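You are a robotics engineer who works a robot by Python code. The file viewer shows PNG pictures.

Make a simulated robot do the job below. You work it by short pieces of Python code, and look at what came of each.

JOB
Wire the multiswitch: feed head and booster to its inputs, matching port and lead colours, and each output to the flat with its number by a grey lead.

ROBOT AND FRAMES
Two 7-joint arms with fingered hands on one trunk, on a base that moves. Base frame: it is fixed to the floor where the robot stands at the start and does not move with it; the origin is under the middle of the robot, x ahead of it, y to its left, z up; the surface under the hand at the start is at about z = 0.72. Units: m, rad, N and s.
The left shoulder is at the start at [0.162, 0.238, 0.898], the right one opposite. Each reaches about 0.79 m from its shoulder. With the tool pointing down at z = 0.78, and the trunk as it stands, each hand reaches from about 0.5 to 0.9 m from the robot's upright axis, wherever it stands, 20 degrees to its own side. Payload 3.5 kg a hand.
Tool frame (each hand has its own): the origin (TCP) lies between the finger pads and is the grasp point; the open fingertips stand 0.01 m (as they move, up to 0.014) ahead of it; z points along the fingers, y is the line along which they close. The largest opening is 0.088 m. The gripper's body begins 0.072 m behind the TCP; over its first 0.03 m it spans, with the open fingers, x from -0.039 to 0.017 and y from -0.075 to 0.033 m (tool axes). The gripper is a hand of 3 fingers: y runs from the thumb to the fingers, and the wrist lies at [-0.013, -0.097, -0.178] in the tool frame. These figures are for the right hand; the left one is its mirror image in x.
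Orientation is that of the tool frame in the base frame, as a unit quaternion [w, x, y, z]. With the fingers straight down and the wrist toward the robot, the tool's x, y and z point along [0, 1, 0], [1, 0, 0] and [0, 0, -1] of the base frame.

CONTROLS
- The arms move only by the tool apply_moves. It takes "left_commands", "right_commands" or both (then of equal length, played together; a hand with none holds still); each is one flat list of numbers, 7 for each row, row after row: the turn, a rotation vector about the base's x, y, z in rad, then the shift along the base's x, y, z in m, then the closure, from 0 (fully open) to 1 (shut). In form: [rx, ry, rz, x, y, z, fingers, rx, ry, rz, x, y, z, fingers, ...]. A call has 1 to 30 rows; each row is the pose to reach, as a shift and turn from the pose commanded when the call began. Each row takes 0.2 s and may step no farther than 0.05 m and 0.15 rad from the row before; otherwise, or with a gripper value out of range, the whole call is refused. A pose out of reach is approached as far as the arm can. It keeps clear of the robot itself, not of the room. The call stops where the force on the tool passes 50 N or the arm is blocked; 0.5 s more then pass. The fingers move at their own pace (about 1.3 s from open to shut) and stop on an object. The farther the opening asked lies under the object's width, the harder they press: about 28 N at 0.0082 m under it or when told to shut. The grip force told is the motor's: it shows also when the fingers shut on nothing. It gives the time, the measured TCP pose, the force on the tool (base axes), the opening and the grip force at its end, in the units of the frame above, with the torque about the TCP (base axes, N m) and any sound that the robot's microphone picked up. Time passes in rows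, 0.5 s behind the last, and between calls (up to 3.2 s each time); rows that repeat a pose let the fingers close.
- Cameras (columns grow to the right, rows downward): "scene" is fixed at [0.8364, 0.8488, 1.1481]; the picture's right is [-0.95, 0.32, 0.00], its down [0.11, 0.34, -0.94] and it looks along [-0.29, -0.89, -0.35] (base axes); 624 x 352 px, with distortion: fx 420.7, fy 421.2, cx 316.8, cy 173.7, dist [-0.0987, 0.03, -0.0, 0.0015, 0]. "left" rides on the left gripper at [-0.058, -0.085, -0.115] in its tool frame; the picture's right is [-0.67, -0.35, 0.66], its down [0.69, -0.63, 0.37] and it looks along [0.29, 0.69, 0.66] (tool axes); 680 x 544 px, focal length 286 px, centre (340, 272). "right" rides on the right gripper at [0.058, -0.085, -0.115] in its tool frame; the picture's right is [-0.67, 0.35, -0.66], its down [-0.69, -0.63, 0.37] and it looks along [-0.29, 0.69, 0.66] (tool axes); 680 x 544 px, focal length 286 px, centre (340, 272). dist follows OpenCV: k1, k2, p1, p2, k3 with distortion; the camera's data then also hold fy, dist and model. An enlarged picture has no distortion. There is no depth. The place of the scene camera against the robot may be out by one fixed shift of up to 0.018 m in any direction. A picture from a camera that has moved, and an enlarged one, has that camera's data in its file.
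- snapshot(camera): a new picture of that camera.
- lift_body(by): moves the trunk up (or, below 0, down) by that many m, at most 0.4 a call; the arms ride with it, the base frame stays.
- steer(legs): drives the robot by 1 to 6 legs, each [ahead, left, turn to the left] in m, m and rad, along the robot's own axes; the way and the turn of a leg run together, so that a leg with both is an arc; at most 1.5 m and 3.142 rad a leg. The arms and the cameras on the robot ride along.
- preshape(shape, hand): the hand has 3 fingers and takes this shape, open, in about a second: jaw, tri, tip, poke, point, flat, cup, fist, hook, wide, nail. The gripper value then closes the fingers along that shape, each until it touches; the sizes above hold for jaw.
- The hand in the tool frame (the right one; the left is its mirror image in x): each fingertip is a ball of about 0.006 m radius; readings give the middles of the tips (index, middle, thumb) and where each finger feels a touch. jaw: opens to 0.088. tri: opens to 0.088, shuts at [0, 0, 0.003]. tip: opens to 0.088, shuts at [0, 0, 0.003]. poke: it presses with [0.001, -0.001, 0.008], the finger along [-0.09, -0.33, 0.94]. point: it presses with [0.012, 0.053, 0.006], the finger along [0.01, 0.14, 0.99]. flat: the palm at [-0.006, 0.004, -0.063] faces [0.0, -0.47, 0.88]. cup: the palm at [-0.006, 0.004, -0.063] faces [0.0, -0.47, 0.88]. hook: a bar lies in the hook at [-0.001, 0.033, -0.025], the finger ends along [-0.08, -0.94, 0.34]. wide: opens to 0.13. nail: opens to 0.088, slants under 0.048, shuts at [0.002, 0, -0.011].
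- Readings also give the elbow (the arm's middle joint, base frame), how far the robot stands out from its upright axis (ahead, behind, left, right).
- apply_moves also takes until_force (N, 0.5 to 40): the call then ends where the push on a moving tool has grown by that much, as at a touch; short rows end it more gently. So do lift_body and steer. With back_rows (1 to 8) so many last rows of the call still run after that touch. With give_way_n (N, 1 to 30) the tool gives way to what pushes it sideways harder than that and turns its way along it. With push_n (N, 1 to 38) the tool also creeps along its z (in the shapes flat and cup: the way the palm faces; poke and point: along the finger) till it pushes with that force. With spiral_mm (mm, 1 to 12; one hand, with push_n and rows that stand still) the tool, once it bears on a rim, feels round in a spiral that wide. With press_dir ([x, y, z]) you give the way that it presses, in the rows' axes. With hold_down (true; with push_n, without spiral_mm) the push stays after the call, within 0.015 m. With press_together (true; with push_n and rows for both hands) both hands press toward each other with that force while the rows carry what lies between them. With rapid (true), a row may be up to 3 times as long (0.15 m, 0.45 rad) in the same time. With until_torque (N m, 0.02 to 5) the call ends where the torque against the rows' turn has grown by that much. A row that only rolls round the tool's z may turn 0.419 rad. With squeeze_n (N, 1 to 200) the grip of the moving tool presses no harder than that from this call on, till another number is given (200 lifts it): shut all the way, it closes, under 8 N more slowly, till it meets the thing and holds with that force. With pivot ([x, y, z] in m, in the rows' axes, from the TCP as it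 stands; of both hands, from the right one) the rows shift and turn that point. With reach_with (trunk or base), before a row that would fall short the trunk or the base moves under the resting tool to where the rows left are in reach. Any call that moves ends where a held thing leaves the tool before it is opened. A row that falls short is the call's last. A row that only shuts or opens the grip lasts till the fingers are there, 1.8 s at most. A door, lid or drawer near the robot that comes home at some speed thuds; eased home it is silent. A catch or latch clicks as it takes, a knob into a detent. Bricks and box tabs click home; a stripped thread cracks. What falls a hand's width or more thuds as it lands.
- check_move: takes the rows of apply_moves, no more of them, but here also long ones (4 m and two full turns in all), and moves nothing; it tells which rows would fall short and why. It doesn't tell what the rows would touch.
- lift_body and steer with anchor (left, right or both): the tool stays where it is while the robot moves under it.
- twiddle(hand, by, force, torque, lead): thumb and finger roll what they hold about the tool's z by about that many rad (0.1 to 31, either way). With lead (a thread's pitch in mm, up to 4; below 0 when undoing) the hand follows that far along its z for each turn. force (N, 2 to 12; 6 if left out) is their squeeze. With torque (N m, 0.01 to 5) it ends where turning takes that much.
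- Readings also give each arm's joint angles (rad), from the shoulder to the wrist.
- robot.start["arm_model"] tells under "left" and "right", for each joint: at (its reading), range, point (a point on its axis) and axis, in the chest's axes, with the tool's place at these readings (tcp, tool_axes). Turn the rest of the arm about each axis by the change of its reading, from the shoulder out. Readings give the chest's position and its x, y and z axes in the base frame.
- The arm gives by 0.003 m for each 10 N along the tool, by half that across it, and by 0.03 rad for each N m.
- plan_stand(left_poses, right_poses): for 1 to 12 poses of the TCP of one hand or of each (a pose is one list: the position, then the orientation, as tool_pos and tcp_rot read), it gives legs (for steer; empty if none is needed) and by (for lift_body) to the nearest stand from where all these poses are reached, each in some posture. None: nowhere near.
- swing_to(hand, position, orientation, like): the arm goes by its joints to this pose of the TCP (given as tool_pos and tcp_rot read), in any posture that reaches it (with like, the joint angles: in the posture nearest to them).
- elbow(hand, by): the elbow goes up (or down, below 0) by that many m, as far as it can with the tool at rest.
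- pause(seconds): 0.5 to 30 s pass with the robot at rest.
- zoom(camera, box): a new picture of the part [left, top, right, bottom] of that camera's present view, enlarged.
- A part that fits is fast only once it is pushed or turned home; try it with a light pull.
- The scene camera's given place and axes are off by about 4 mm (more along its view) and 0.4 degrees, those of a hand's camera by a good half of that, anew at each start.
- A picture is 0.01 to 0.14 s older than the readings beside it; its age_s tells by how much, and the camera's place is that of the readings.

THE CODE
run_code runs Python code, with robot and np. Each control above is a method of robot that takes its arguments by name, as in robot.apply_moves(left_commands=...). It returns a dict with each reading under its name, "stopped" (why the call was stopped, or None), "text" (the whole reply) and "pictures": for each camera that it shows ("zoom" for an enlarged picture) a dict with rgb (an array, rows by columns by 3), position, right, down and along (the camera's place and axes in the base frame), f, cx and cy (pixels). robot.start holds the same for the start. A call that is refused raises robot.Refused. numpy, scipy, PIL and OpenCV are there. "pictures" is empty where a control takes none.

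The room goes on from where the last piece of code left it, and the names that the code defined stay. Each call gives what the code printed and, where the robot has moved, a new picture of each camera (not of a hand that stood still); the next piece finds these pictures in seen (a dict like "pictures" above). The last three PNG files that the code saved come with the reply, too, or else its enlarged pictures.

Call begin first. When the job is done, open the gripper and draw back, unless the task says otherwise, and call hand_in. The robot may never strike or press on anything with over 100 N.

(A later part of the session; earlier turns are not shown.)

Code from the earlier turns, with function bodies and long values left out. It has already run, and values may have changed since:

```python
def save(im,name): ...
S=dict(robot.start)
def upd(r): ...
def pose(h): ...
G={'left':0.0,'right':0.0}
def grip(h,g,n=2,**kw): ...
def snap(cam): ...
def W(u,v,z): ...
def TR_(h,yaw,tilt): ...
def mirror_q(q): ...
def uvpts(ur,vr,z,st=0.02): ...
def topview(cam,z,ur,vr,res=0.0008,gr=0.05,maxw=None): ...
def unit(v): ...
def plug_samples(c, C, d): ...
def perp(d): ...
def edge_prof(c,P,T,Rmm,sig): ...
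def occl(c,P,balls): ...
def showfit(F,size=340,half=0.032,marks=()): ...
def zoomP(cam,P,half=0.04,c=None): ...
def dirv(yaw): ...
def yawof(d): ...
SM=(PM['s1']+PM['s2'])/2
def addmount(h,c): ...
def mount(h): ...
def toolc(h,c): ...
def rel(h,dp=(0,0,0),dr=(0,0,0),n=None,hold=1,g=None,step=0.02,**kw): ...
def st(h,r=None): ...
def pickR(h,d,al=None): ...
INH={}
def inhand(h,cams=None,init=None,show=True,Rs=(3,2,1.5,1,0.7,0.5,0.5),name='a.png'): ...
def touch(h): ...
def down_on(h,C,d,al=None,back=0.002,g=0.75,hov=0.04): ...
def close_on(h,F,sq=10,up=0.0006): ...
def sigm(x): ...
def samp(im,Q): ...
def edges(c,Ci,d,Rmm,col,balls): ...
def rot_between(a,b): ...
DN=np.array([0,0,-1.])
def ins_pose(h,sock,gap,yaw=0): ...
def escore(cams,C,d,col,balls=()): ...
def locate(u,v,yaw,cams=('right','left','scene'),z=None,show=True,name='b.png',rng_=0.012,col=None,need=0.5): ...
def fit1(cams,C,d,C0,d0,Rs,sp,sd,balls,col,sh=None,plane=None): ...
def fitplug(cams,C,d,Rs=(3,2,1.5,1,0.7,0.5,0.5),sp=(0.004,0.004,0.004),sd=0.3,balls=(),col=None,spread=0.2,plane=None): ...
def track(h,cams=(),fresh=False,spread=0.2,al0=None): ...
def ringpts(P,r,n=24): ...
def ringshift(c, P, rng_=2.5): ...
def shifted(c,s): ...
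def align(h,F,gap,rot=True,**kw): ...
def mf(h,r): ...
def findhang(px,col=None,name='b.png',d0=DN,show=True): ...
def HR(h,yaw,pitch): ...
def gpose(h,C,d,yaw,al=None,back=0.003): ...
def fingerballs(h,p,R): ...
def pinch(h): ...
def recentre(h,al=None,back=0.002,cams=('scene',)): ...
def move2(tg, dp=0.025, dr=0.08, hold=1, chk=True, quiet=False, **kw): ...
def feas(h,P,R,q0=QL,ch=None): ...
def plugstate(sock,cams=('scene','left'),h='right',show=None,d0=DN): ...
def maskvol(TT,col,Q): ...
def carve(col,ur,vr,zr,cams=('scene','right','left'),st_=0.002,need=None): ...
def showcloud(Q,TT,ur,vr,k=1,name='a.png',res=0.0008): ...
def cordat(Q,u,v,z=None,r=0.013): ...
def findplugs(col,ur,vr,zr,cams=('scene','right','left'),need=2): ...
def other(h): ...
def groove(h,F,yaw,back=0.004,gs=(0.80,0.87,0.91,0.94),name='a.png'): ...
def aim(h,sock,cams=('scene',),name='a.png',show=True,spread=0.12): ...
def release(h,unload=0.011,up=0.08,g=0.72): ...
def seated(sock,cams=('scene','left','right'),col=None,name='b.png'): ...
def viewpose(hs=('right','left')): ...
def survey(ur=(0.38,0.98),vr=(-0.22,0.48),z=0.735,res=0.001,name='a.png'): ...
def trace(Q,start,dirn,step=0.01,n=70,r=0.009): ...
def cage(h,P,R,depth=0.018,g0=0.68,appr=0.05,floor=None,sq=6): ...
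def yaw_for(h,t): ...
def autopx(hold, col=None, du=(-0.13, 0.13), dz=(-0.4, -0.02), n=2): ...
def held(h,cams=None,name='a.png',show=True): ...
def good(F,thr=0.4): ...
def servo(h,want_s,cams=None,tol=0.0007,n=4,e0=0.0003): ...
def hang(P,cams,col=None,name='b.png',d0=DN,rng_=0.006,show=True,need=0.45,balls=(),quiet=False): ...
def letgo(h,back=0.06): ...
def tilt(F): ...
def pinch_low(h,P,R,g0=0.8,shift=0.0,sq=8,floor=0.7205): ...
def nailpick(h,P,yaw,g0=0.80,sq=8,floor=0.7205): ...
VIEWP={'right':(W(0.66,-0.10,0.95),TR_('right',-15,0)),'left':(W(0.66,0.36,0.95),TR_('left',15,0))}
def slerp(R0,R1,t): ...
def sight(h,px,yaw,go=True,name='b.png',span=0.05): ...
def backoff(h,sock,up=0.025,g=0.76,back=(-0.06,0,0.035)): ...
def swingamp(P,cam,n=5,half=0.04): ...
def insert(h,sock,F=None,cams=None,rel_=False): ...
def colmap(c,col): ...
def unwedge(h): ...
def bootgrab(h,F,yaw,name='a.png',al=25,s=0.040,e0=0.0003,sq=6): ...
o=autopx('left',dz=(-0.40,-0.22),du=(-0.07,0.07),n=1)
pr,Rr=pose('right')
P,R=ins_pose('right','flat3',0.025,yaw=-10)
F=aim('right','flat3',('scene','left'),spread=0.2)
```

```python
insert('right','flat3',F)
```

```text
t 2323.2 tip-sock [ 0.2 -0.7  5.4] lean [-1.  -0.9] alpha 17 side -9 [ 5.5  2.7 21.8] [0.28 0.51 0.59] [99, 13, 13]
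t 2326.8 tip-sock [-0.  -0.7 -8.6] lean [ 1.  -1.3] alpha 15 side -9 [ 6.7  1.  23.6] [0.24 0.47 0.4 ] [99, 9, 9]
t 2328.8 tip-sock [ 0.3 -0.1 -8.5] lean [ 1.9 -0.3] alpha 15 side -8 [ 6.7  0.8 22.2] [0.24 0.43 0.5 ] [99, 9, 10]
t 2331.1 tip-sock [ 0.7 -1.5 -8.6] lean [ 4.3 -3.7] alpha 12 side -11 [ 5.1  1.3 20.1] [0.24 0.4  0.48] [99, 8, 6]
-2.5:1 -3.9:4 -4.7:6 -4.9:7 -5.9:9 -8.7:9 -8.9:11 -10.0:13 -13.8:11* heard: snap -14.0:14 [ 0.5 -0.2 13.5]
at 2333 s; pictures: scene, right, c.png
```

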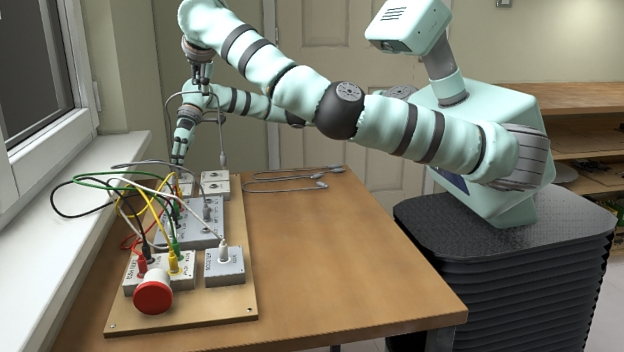

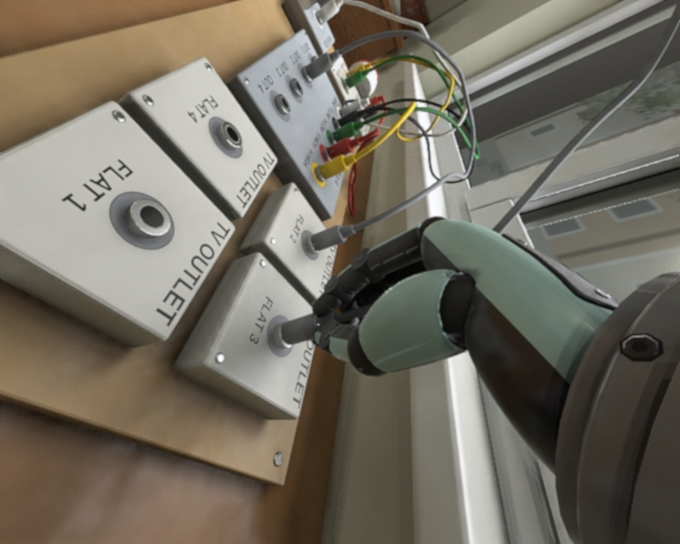

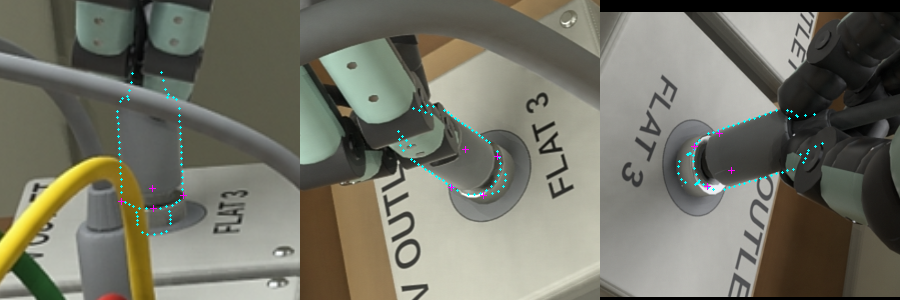

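```python
rel('left',[0,0,-0.02],step=0.01)
backoff('right','flat3')
move2({'right':[(W(0.64,-0.10,0.89),TR_('right',0,25))]},dp=0.03,quiet=True)
move2({'left':[(W(0.755,0.045,0.96),HR('left',10,30))]},dp=0.015,dr=0.06)
upd(robot.pause(seconds=10))
o=autopx('left',dz=(-0.18,-0.08),du=(-0.07,0.07),n=2)
save(zoomP('scene',W(0.74,0.045,0.86),0.12)['rgb'],'a.png')
```

```text
right [ 0.8644 -0.1087  0.8157] F [0.1, -0.4, 0.0] T [-0.01, -0.02, 0.02] w 0.022 ff 0.1 tips [0.0073, 0.0161, 0.0038] [0.0, -0.017, 0.0018]  
right [ 0.8029 -0.1093  0.8504] F [-0.3, -0.9, 0.4] T [0.02, 0.0, 0.03] w 0.022 ff 0.1 tips [0.0073, 0.0161, 0.0038] [0.0, -0.017, 0.0018]  
hang [ 0.8646 -0.1026  0.7745] lean [ 2.3 -2.4] [0.3  0.46 0.46]
flat3 gap 0.3
left [0.7542 0.0457 0.963 ] err 0.0032 0.3 F [-0.3, 0.6, -1.1] q [ 1.87  0.5  -0.44  1.24 -1.98  1.43  2.32]
[([236.0, 174.0], 0.6), ([226.0, 178.0], 0.48)]
at 2357 s; pictures: scene, right, left, c.png, a.png
```

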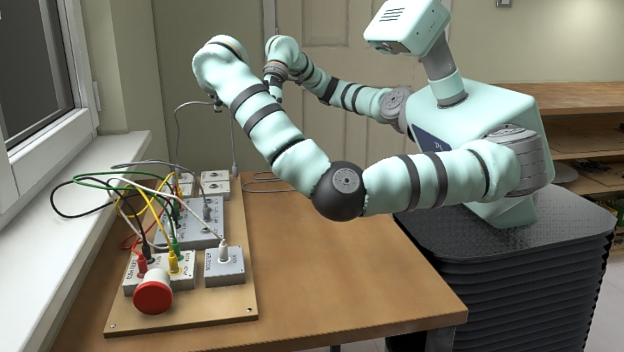

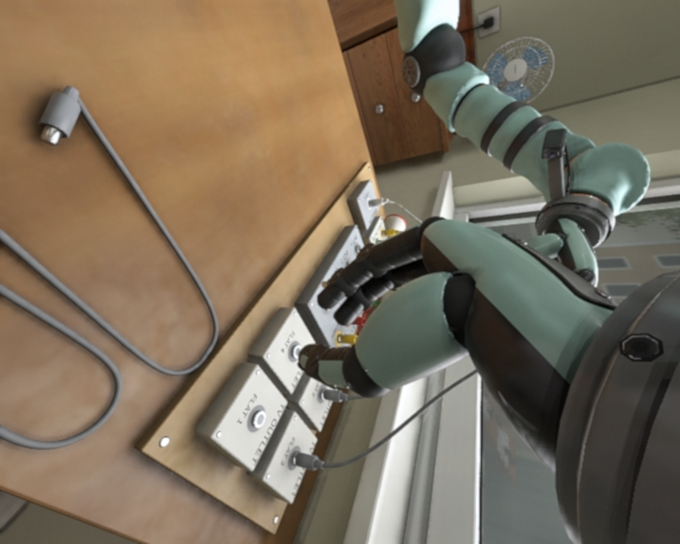

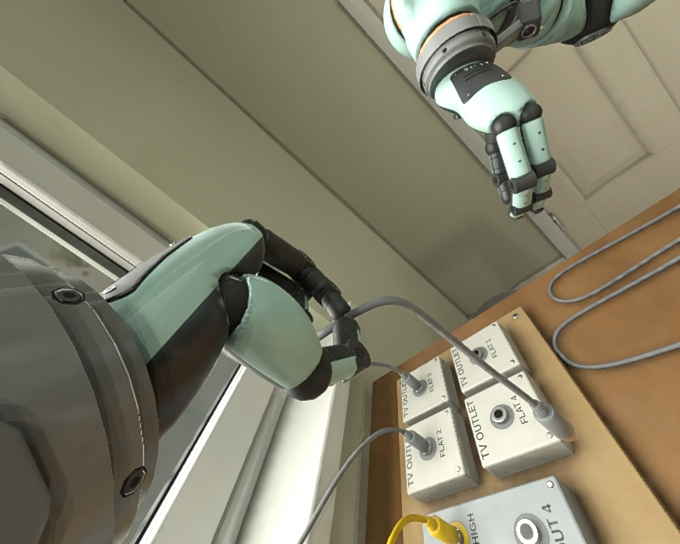

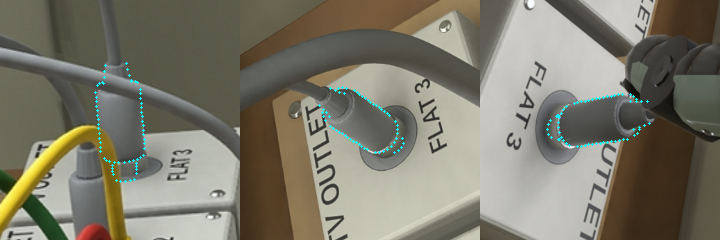

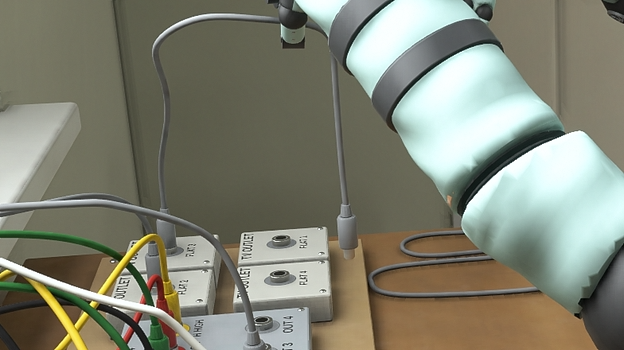

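```python
F=sight('right',np.array([235.5,170.]),0)
F=bootgrab('right',F,0,s=0.039)
```

```text
hang [0.7222 0.0323 0.8135] lean [ 0.  -0.2] [0.44 0.59 0.26]
  off [-0.3  1.4  0.5] [0.51 0.46 0.08];
  off [-0.1  1.  -0.1] [0.53 0.47 0.08];
hang [0.7237 0.0349 0.8134] lean [ 2.9 -4.4] [0.45 0.59 0.13]
held alpha 22 side -4 boot xy [-0.3  4.3] s 39.8 tips [ 8.  6. -8.  6. -0. -5.] 6.1
grasp ok True
at 2372 s; pictures: scene, right, b.png, a.png
```

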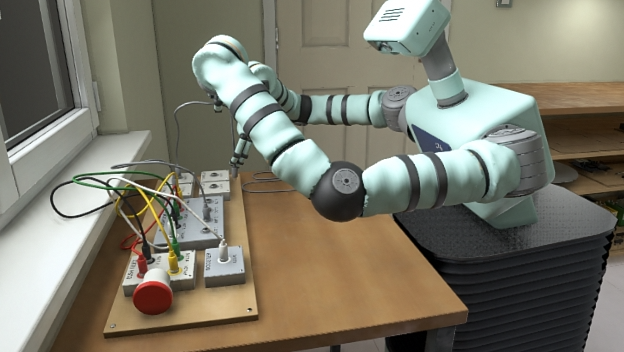

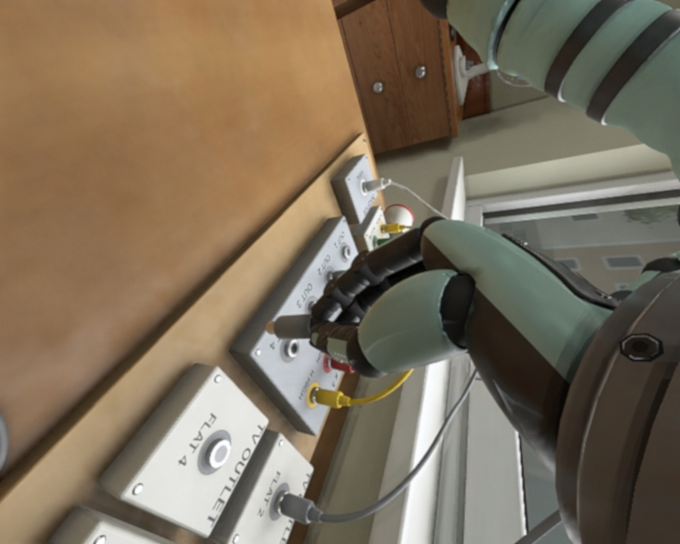

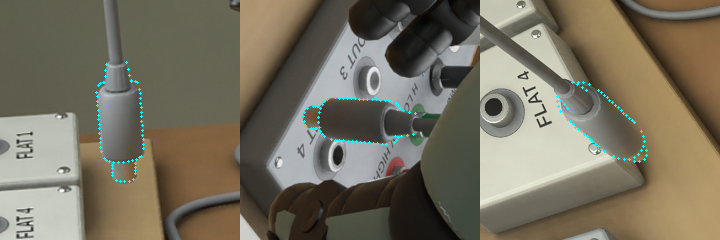

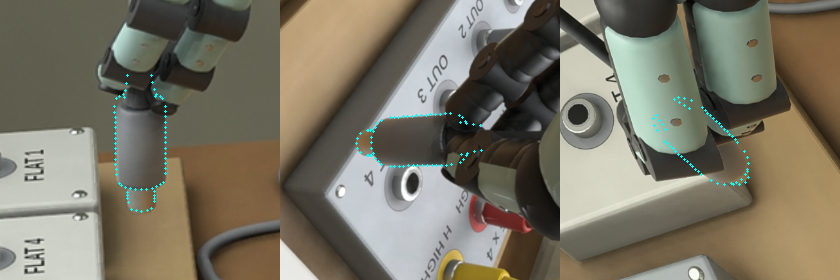

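```python
P,R=ins_pose('right','out3',0.022,yaw=-10)
pr,Rr=pose('right')
move2({'right':[(pr+[0,0,0.01],Rr),(P+[0,0,0.012],R),(P,R)],
       'left':[(W(0.77,0.055,0.96),HR('left',10,35)),(W(0.83,0.125,0.935),HR('left',10,38)),(W(0.84,0.125,0.91),HR('left',10,38))]},dp=0.012,dr=0.06)
upd(robot.pause(seconds=0.5))
F=aim('right','out3',('scene','left'),spread=0.2); st('right'); print(S['right_fingertips'])
```

```text
right [0.7839 0.1035 0.825 ] err 0.0010 0.2 F [0.6, -0.5, -1.0] q [ 1.71  0.8  -0.72  1.57 -2.23  1.42  2.26]
left [0.8382 0.124  0.9102] err 0.0021 0.3 F [0.0, -0.1, 0.4] q [ 1.8   0.53 -0.34  0.87 -1.76  1.44  1.82]
t 2375.9 tip-sock [ 1.3  0.1 21.2] lean [2.7 3.2] alpha 20 side -1 [ 6.2  3.3 20.4] [0.37 0.38 0.44] [99, 11, 18]
right [0.784  0.1035 0.825 ] F [0.0, -0.1, -0.4] T [0.01, 0.01, -0.02] w 0.004 ff 5.5 tips [0.0072, 0.0074, 0.0024] [-0.0001, -0.0051, 0.0007] 
[[0.0072, 0.0074, 0.0024], [-0.0082, 0.0057, 0.0031], [-0.0001, -0.0051, 0.0007]]
at 2376 s; pictures: scene, right, left, a.png
```

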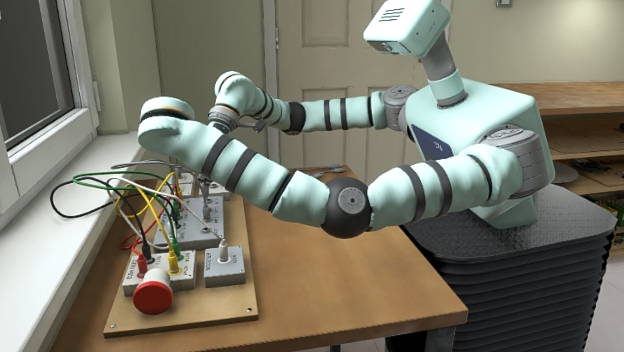

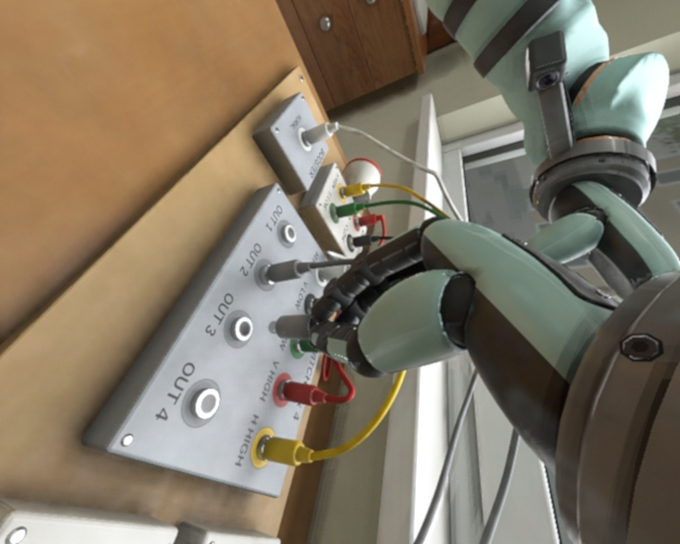

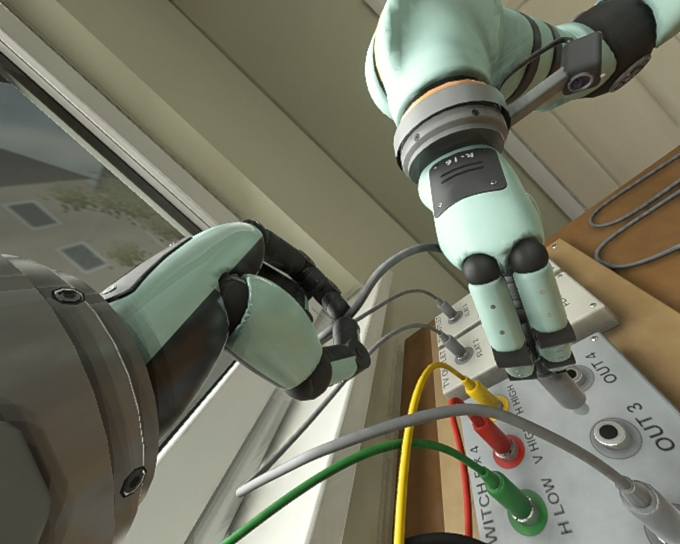

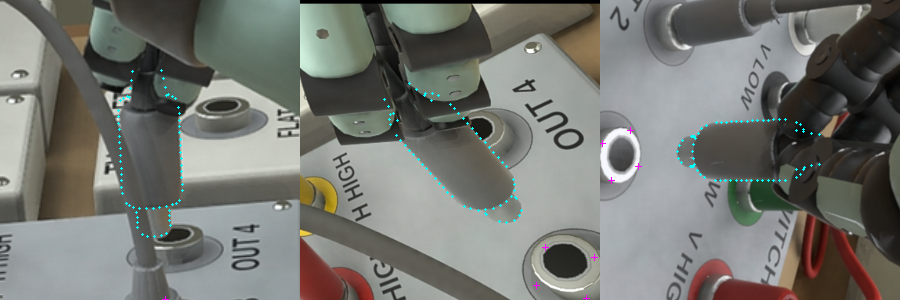

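```python
rel('left',[0,0,-0.012],step=0.01)
F=aim('right','out3',('left',),spread=0.1,show=False)
insert('right','out3',F,cams=('left',))
```

```text
t 2376.7 tip-sock [ 1.4  1.1 21.4] lean [2.9 3.1] alpha 20 side -1 [ 6.   3.6 20.7] [0.43 0.42] [16, 18]
t 2377.8 tip-sock [-0.5 -0.2  4.7] lean [0.1 0.3] alpha 20 side -0 [ 5.9  4.  21.2] [0.41 0.52] [13, 12]
t 2380.7 tip-sock [-1.4  0.9 -3.7] lean [ 0.3 -2. ] alpha 19 side -3 [ 6.1  3.5 21.8] [0.31 0.52] [10, 11]
t 2382.1 tip-sock [-0.   1.3 -5.4] lean [ 2.7 -0.5] alpha 17 side -1 [ 5.3  3.7 21. ] [0.32 0.6 ] [8, 10]
-1.2:2 -3.4:3 -4.8:5 -4.5:7 -6.3:9 -9.6:10* heard: snap -9.9:9 -10.1:11 -9.7:15 [ 0.1  1.5 15.1]
at 2385 s; pictures: scene, right, left, c.png
```

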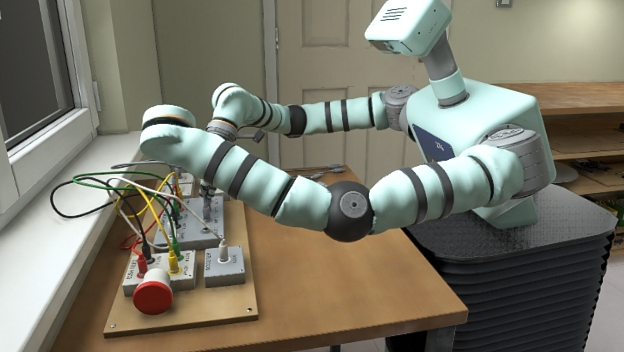

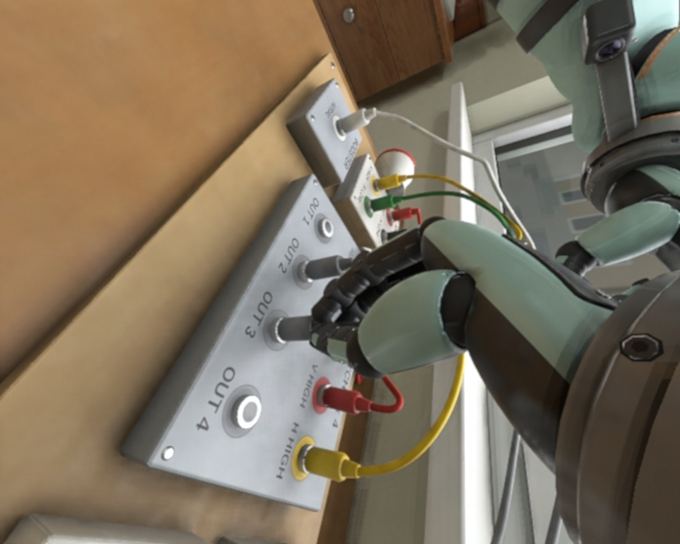

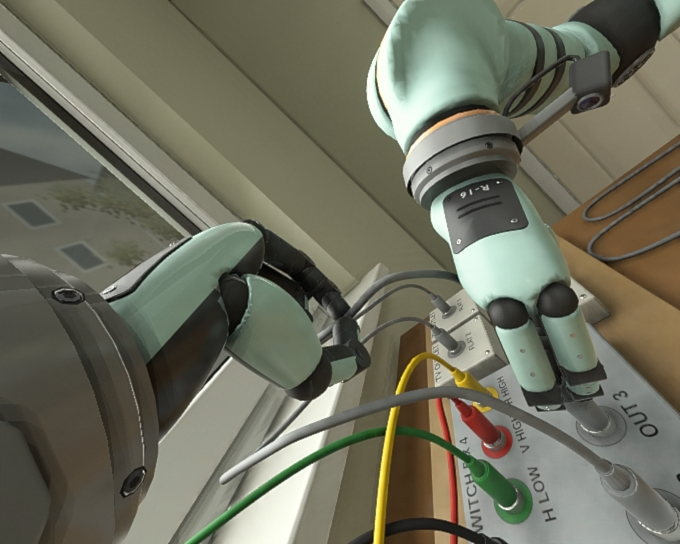

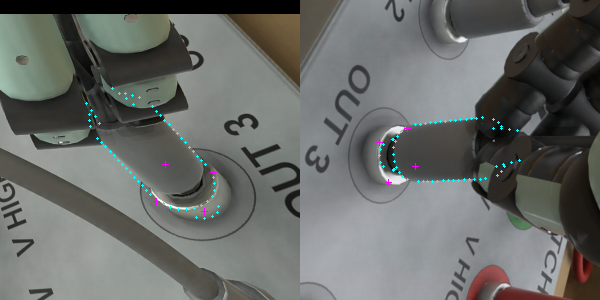

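```python
release('right',up=0.015,g=0.76)
r=rel('right',W(-0.06,0,0.04)-W(0,0,0),step=0.012,until_force=4); st('right',r)
seated('out3',cams=('left','right'),name='c.png')
move2({'left':[(W(0.865,0.12,0.89),HR('left',15,35))]},dp=0.008)
grip('left',0.55,3,squeeze_n=200); p,R_=pose('left'); rel('left',-R_[:,2]*0.05+[0,0,0.025],step=0.015)
move2({'left':[(W(0.76,0.25,0.99),HR('left',10,15))]},dp=0.03,quiet=True)
viewpose()
survey((0.39,0.90),(-0.22,0.25),0.728,res=0.0008)
```

```text
right [0.7844 0.1054 0.8103] F [0.2, -0.4, 0.2] T [-0.02, -0.02, -0.01] w 0.0219 ff 0.0 tips [0.0066, 0.0168, 0.0038] [0.0004, -0.0175, 0.0023]  
right [0.7236 0.1048 0.8502] F [0.7, 0.9, -0.6] T [0.01, -0.03, -0.01] w 0.0219 ff 0.0 tips [0.0066, 0.0168, 0.0038] [0.0004, -0.0175, 0.0023]  
hang [0.7861 0.1084 0.773 ] lean [-0.2 -1.8] [0.38 0.47]
out3 gap -1.2
left [0.8659 0.1183 0.891 ] err 0.0022 0.3 F [-1.2, -1.2, 0.0] q [ 1.85  0.49 -0.37  0.73 -1.8   1.38  1.81]
at 2404 s; pictures: scene, right, left, c.png, a.png
```

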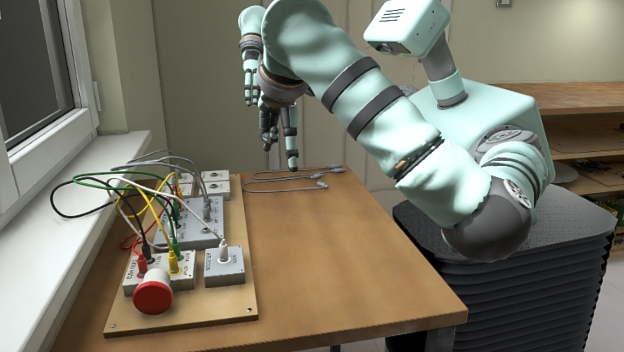

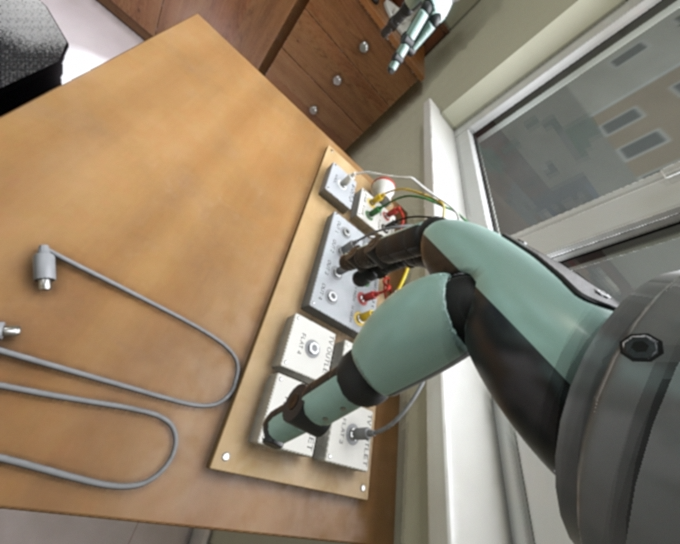

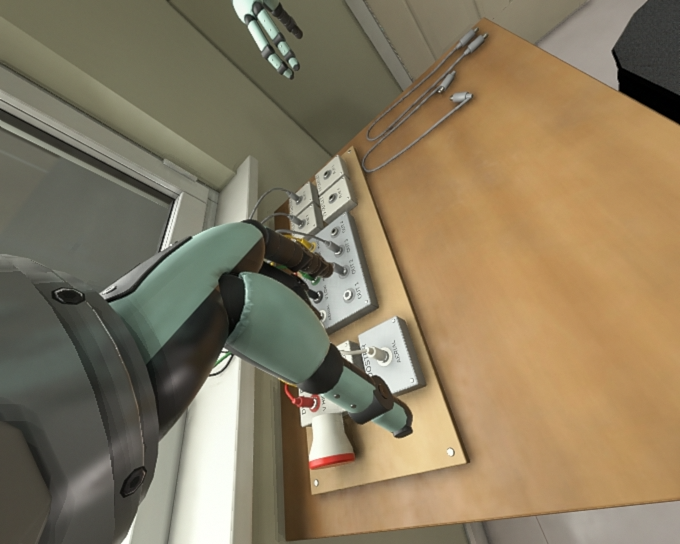

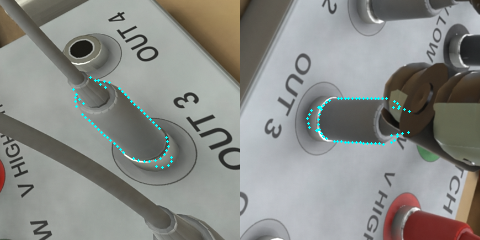

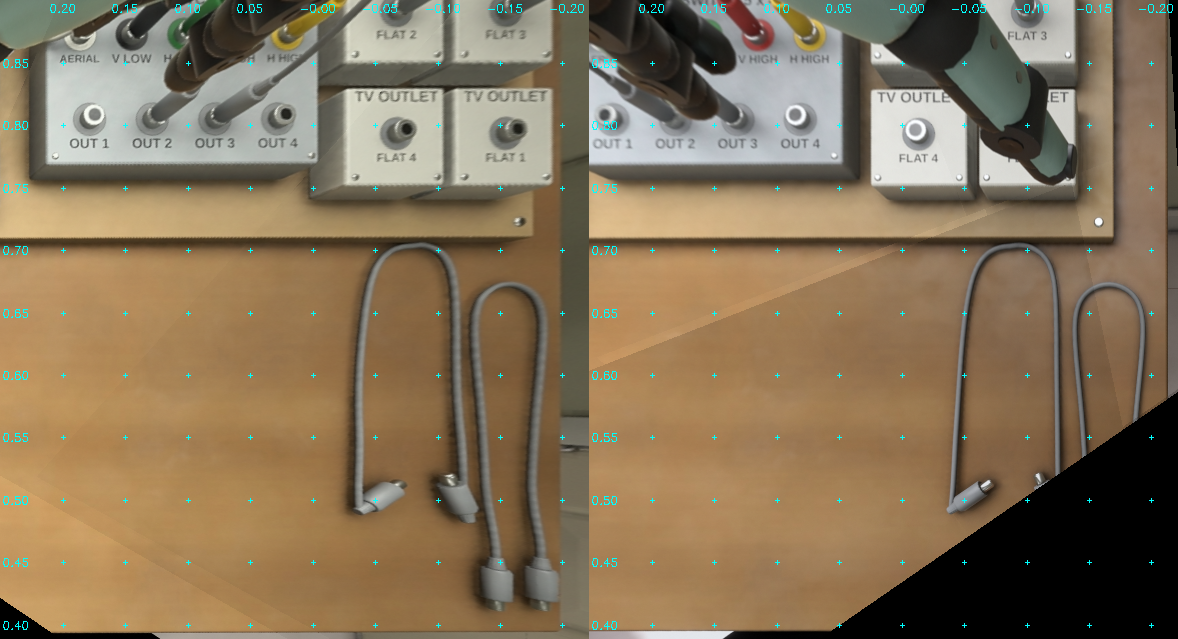

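```python
ur,vr=(0.58,0.67),(-0.075,-0.02)
Q,TT=carve('grey',ur,vr,(0.721,0.74),st_=0.0015)
P,t=cordat(Q,0.625,-0.047,0.724,r=0.012); yw=yaw_for('left',t); print(yw)
move2({'right':[(W(0.62,-0.30,0.96),VIEWP['right'][1])]},dp=0.04,quiet=True)
move2({'left':[(W(0.64,0.04,0.85),TR_('left',yw,0))]},dp=0.04,quiet=True)
nailpick('left',P,yw)
rel('left',[0,0,0.05],step=0.008)
save(zoomP('right',W(0.62,-0.06,0.75),0.13)['rgb'],'a.png')
```

```text
cord [ 0.6251 -0.0459  0.7227] [ 1.   -0.09  0.  ] 206
-5.231071042203894
down [ 0.6272 -0.0438  0.7155] True
left [ 0.6271 -0.0447  0.7304] F [0.5, -0.7, 0.5] T [0.0, -0.01, 0.0] w 0.0 ff 8.1 tips [-0.0046, 0.0041, -0.0096] [-0.002, -0.0071, -0.0108]
at 2421 s; pictures: scene, right, left, a.png
```

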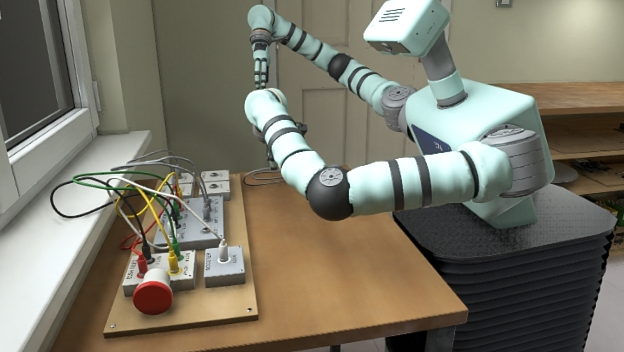

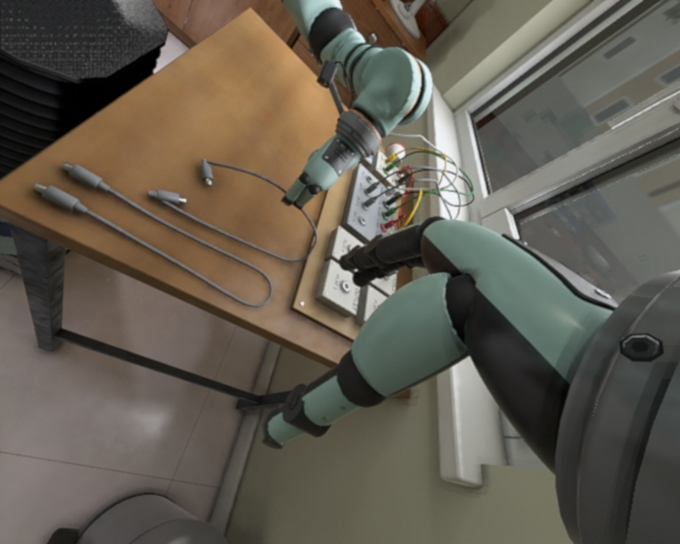

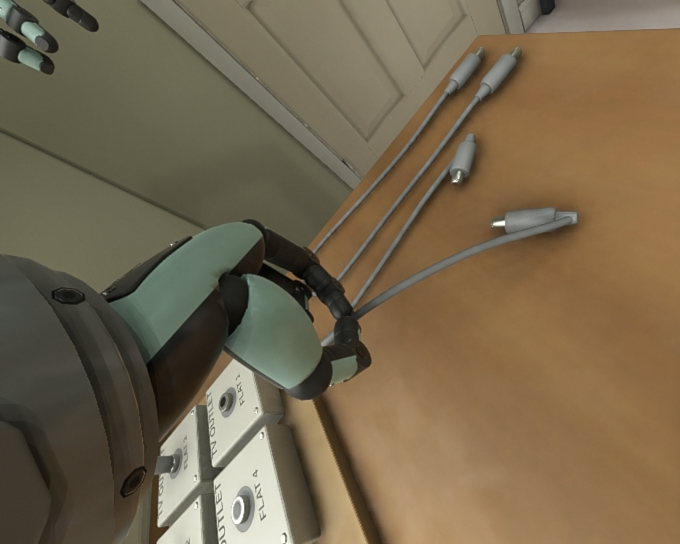

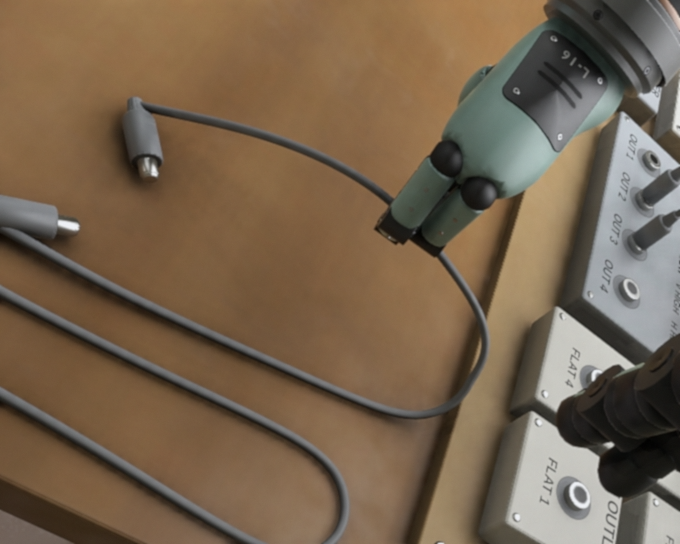

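```python
move2({'left':[(W(0.62,-0.02,0.86),HR('left',-5,12)),(W(0.60,0.01,0.98),HR('left',-10,30)),(W(0.61,0.08,1.09),HR('left',-14,42)),(W(0.65,0.17,1.115),HR('left',-25,42))]},dp=0.011,dr=0.06)
move2({'right':[(W(0.62,-0.05,0.92),TR_('right',15,15))]},dp=0.04,quiet=True)
upd(robot.pause(seconds=20))
o=autopx('left',dz=(-0.40,-0.22),du=(-0.07,0.07),n=2)
F=sight('right',o[0][0],15)
F=bootgrab('right',F,15,s=0.039)
```

```text
left [0.6481 0.1699 1.116 ] err 0.0021 0.2 F [0.2, 0.8, -0.7] q [ 2.07  0.66 -0.24  1.02 -1.56  2.07  1.78]
[([261.0, 196.0], 0.98), ([259.0, 183.0], 0.42)]
hang [0.6761 0.1574 0.8   ] lean [-0.8 -1.4] [0.46 0.51]
  off [-0.4 -0.   0.1] [0.46 0.43];
  off [-0.4  2.8  0.6] [0.46 0.42];  off [-0.2 -1.8  0.9] [0.49 0.44];  off [ 0.  -0.5  0.5] [0.51 0.41];
hang [0.6776 0.1616 0.7997] lean [ 3.9 -4.4] [0.43 0.51]
held alpha 22 side -5 boot xy [-1.4  4.3] s 39.8 tips [ 7.  7. -7.  8.  0. -6.] 5.6
grasp ok True
at 2476 s; pictures: scene, right, left, b.png, a.png
```

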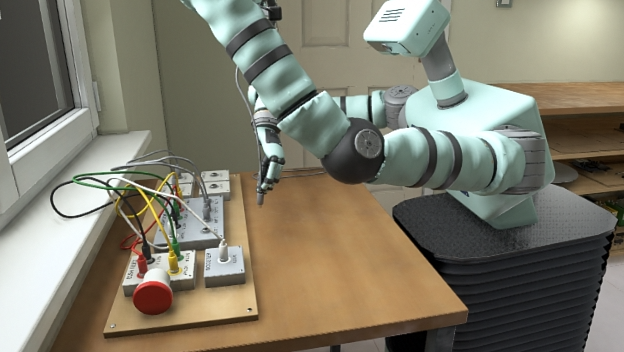

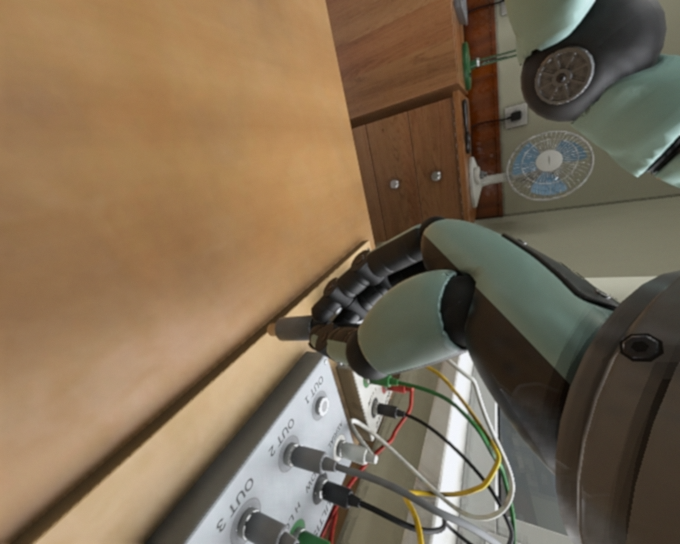

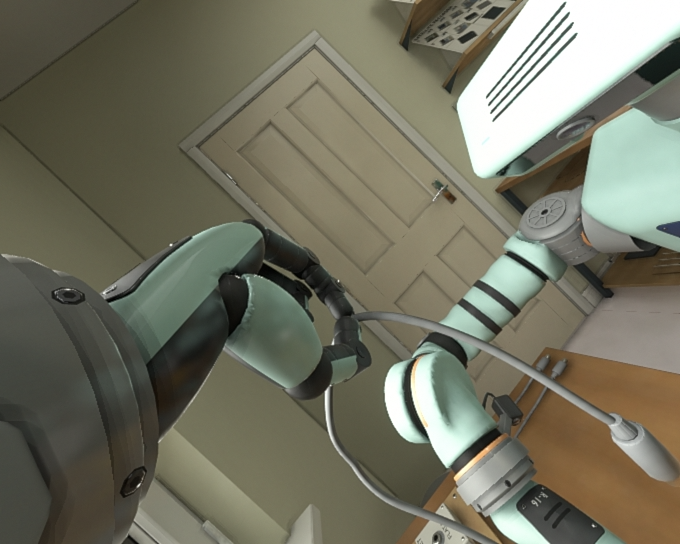

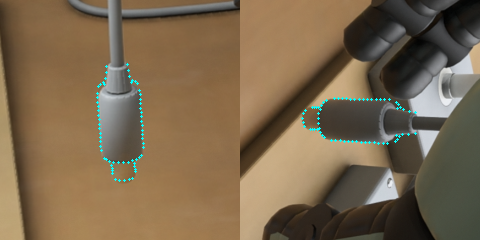

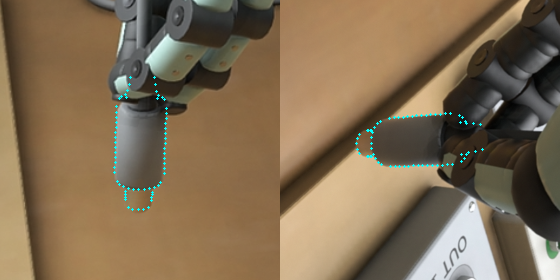

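```python
pr,Rr=pose('right')
P,R=ins_pose('right','flat4',0.025,yaw=-10)
move2({'right':[(pr+W(0,-0.04,0.02)-W(0,0,0),Rr),(W(0.72,0.02,0.85),slerp(Rr,R,0.5)),(P+[0,0,0.012],R),(P,R)],
       'left':[(W(0.66,0.18,1.10),HR('left',-15,35)),(W(0.69,0.16,1.06),HR('left',0,20)),(W(0.72,0.14,1.02),TR_('left',15,5)),(W(0.725,0.135,0.995),TR_('left',15,5))]},dp=0.018,dr=0.07)
upd(robot.pause(seconds=0.5))
F=aim('right','flat4',('scene','left'),spread=0.2); st('right'); print(S['right_fingertips'])
```

```text
right [ 0.7732 -0.0282  0.8277] err 0.0012 0.5 F [0.0, 1.0, -0.3] q [ 1.55  1.14 -0.62  1.67 -1.94  1.38  2.05]
left [0.7228 0.1343 0.9951] err 0.0023 0.3 F [0.6, -0.6, 0.3] q [ 2.17  0.7  -0.71  1.23 -2.15  1.95  2.26]
t 2483.3 tip-sock [ 1.6 -2.2 23.9] lean [ 2.9 -2. ] alpha 19 side -6 [ 5.6  1.4 19.6] [0.43 0.58 0.53] [99, 22, 15]
right [ 0.7731 -0.0281  0.8277] F [-0.3, 0.0, -0.7] T [0.02, -0.03, 0.0] w 0.0059 ff 6.2 tips [0.0065, 0.0051, 0.002] [0.0, -0.0058, 0.0011] 
[[0.0065, 0.0051, 0.002], [-0.007, 0.0075, 0.0016], [0.0, -0.0058, 0.0011]]
at 2484 s; pictures: scene, right, left, a.png
```

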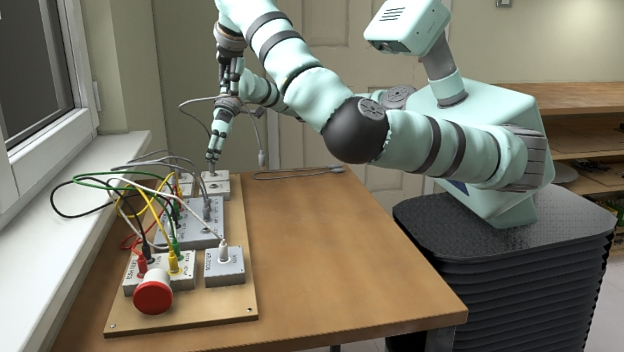

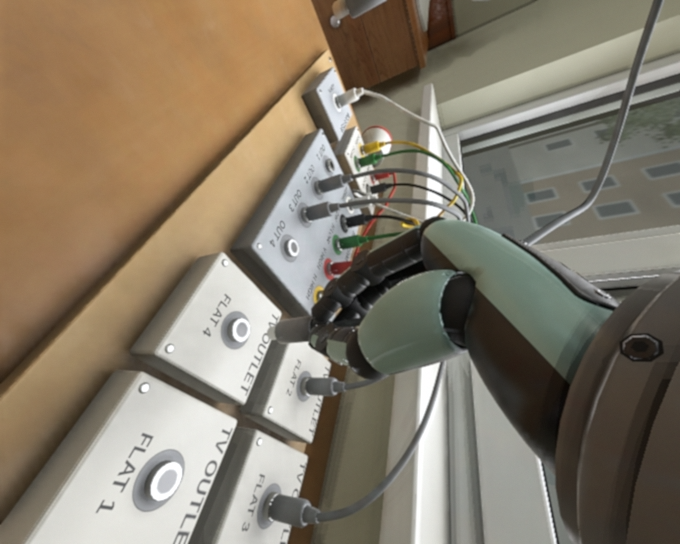

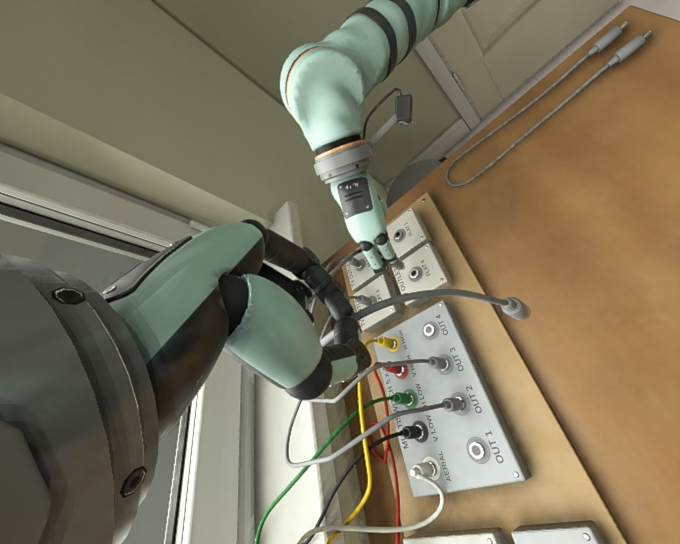

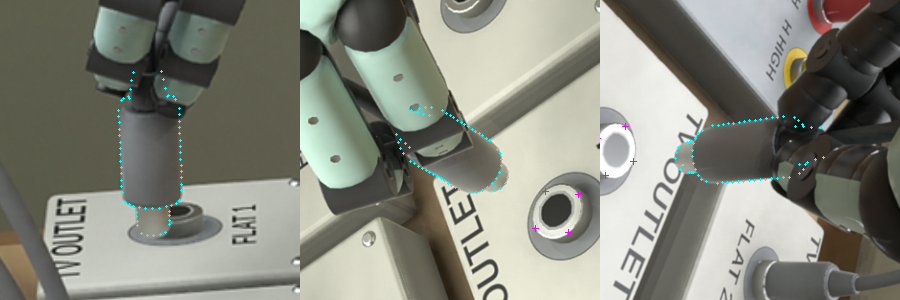

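```python
insert('right','flat4',F)
rel('left',[0,0,-0.015],step=0.01)
backoff('right','flat4')
move2({'right':[(W(0.62,-0.06,0.89),TR_('right',0,25))]},dp=0.03,quiet=True)
move2({'left':[(W(0.75,0.085,0.96),HR('left',10,32))]},dp=0.015,dr=0.06)
upd(robot.pause(seconds=10))
o=autopx('left',dz=(-0.18,-0.08),du=(-0.09,0.09),n=2)
save(zoomP('scene',W(0.73,0.085,0.86),0.12)['rgb'],'a.png')
```

```text
t 2485.6 tip-sock [0.5 0.5 4.9] lean [ 0.6 -0.3] alpha 18 side -6 [ 5.5  0.9 19.3] [0.58 0.56 0.54] [99, 15, 12]
t 2488.8 tip-sock [ 0.1  0.  -2. ] lean [1.7 0.4] alpha 18 side -5 [ 4.9  1.4 18.7] [0.59 0.46 0.6 ] [99, 10, 10]
t 2490.3 tip-sock [-0.1  0.5 -3.2] lean [ 3.  -0.5] alpha 16 side -6 [ 4.1  1.7 18.7] [0.53 0.5  0.65] [99, 8, 9]
0.4:2 -2.5:3 -2.9:5 -4.3:7 -5.4:8 -6.6:10 -7.9:12 -11.5:9* heard: snap -11.9:11 -12.7:16 [ 1.   0.7 15.6]
right [ 0.7729 -0.0289  0.8184] F [0.4, 0.4, -0.6] T [0.0, 0.01, 0.01] w 0.0219 ff 0.0 tips [0.0069, 0.0173, 0.0028] [0.0005, -0.0176, 0.0023]  
right [ 0.7131 -0.0265  0.8534] F [0.8, 0.5, 0.4] T [-0.02, 0.0, 0.0] w 0.0219 ff 0.1 tips [0.0069, 0.0173, 0.0028] [0.0005, -0.0176, 0.0023]  
hang [ 0.7748 -0.0239  0.7739] lean [ 2.2 -1.6] [0.51 0.44 0.47]
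flat4 gap -0.3
left [0.7485 0.0865 0.9601] err 0.0021 0.1 F [-0.2, 0.9, 1.0] q [ 1.77  0.54 -0.31  1.35 -2.02  1.51  2.29]
[([250.0, 173.0], 0.62), ([188.0, 198.0], 0.53)]
at 2521 s; pictures: scene, right, left, c.png, a.png
```

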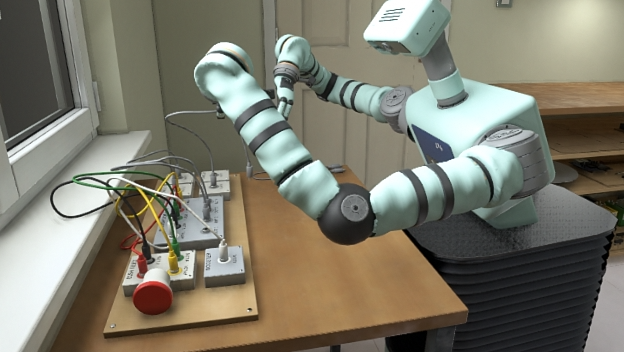

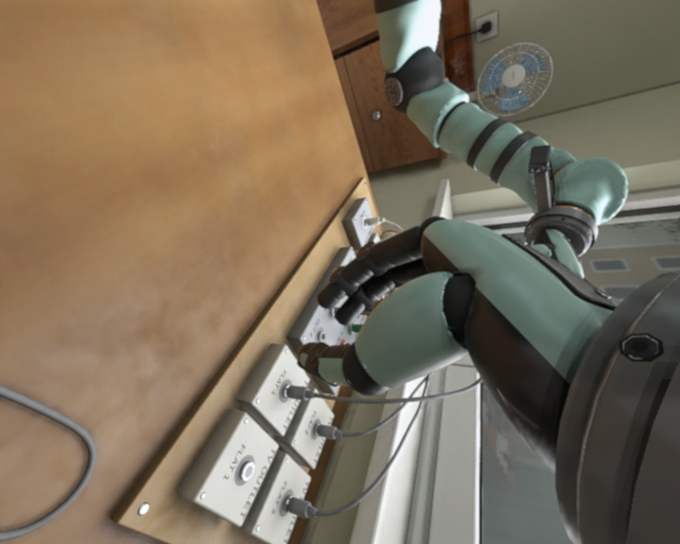

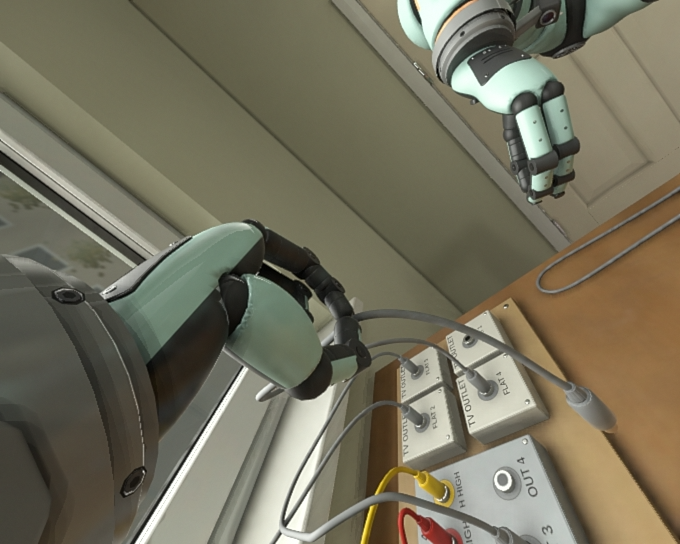

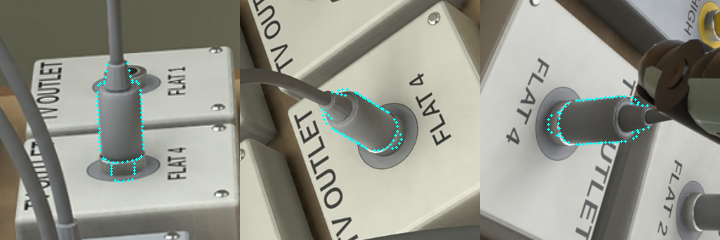

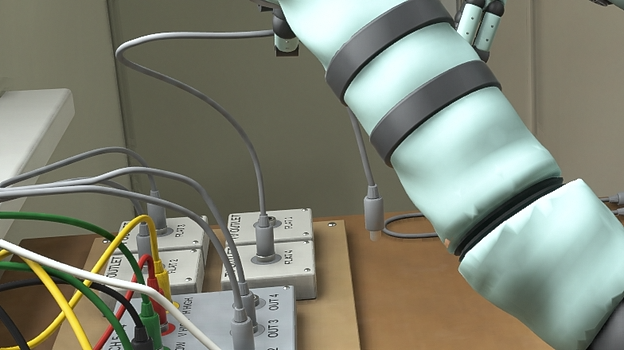

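```python
F=sight('right',np.array([250.,171.]),0)
F=bootgrab('right',F,0,s=0.039)
```

```text
hang [0.692  0.0811 0.8285] lean [0.4 1.6] [0.39 0.5  0.35]
Traceback (most recent call last):
  File "code218", line 1, in <module>
    F=sight('right',np.array([250.,171.]),0)
  File "code133", line 10, in sight
    F=hang(P,('scene',h,other(h)),rng_=0.003,d0=DN,balls=balls,name=name,need=0.3); assert good(F),'only one view fits'
                                                                                           ~~~~^^^
AssertionError: only one view fits
at 2524 s; pictures: scene, right, b.png
```

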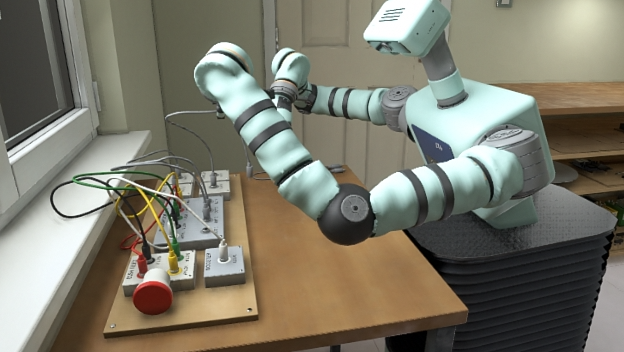

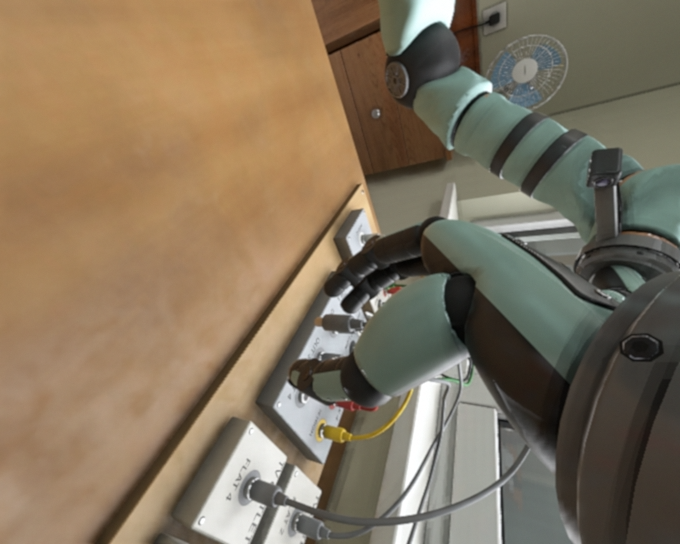

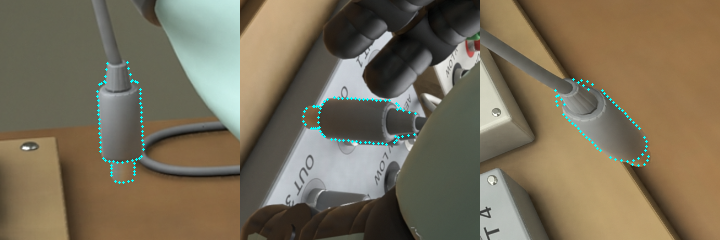

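```python
c0=snap('right'); p,Rt=toolc('right',c0)
F=hang(W(0.692,0.0811,0.8285),('scene','right','left'),rng_=0.0,balls=fingerballs('right',p,Rt),need=0.3,show=False)
F=bootgrab('right',F,0,s=0.039,e0=0.0006)
```

```text
hang [0.692  0.0811 0.8286] lean [0.4 1.1] [0.39 0.49 0.34]
  off [-1.5  1.   0.3] [0.44 0.42 0.11];
  off [-1.5  0.7  0.4] [0.47 0.43 0.14];  off [-0.3  0.7  0.6] [0.48 0.43 0.09];
hang [0.6979 0.0794 0.8265] lean [3.5 5.8] [0.16 0.49 0.26]
held alpha 22 side 5 boot xy [-6.  -4.9] s 43.8 tips [ 7.  2. -7.  4. -0. -5.] 2.7
grasp ok False
at 2538 s; pictures: scene, right, a.png
```

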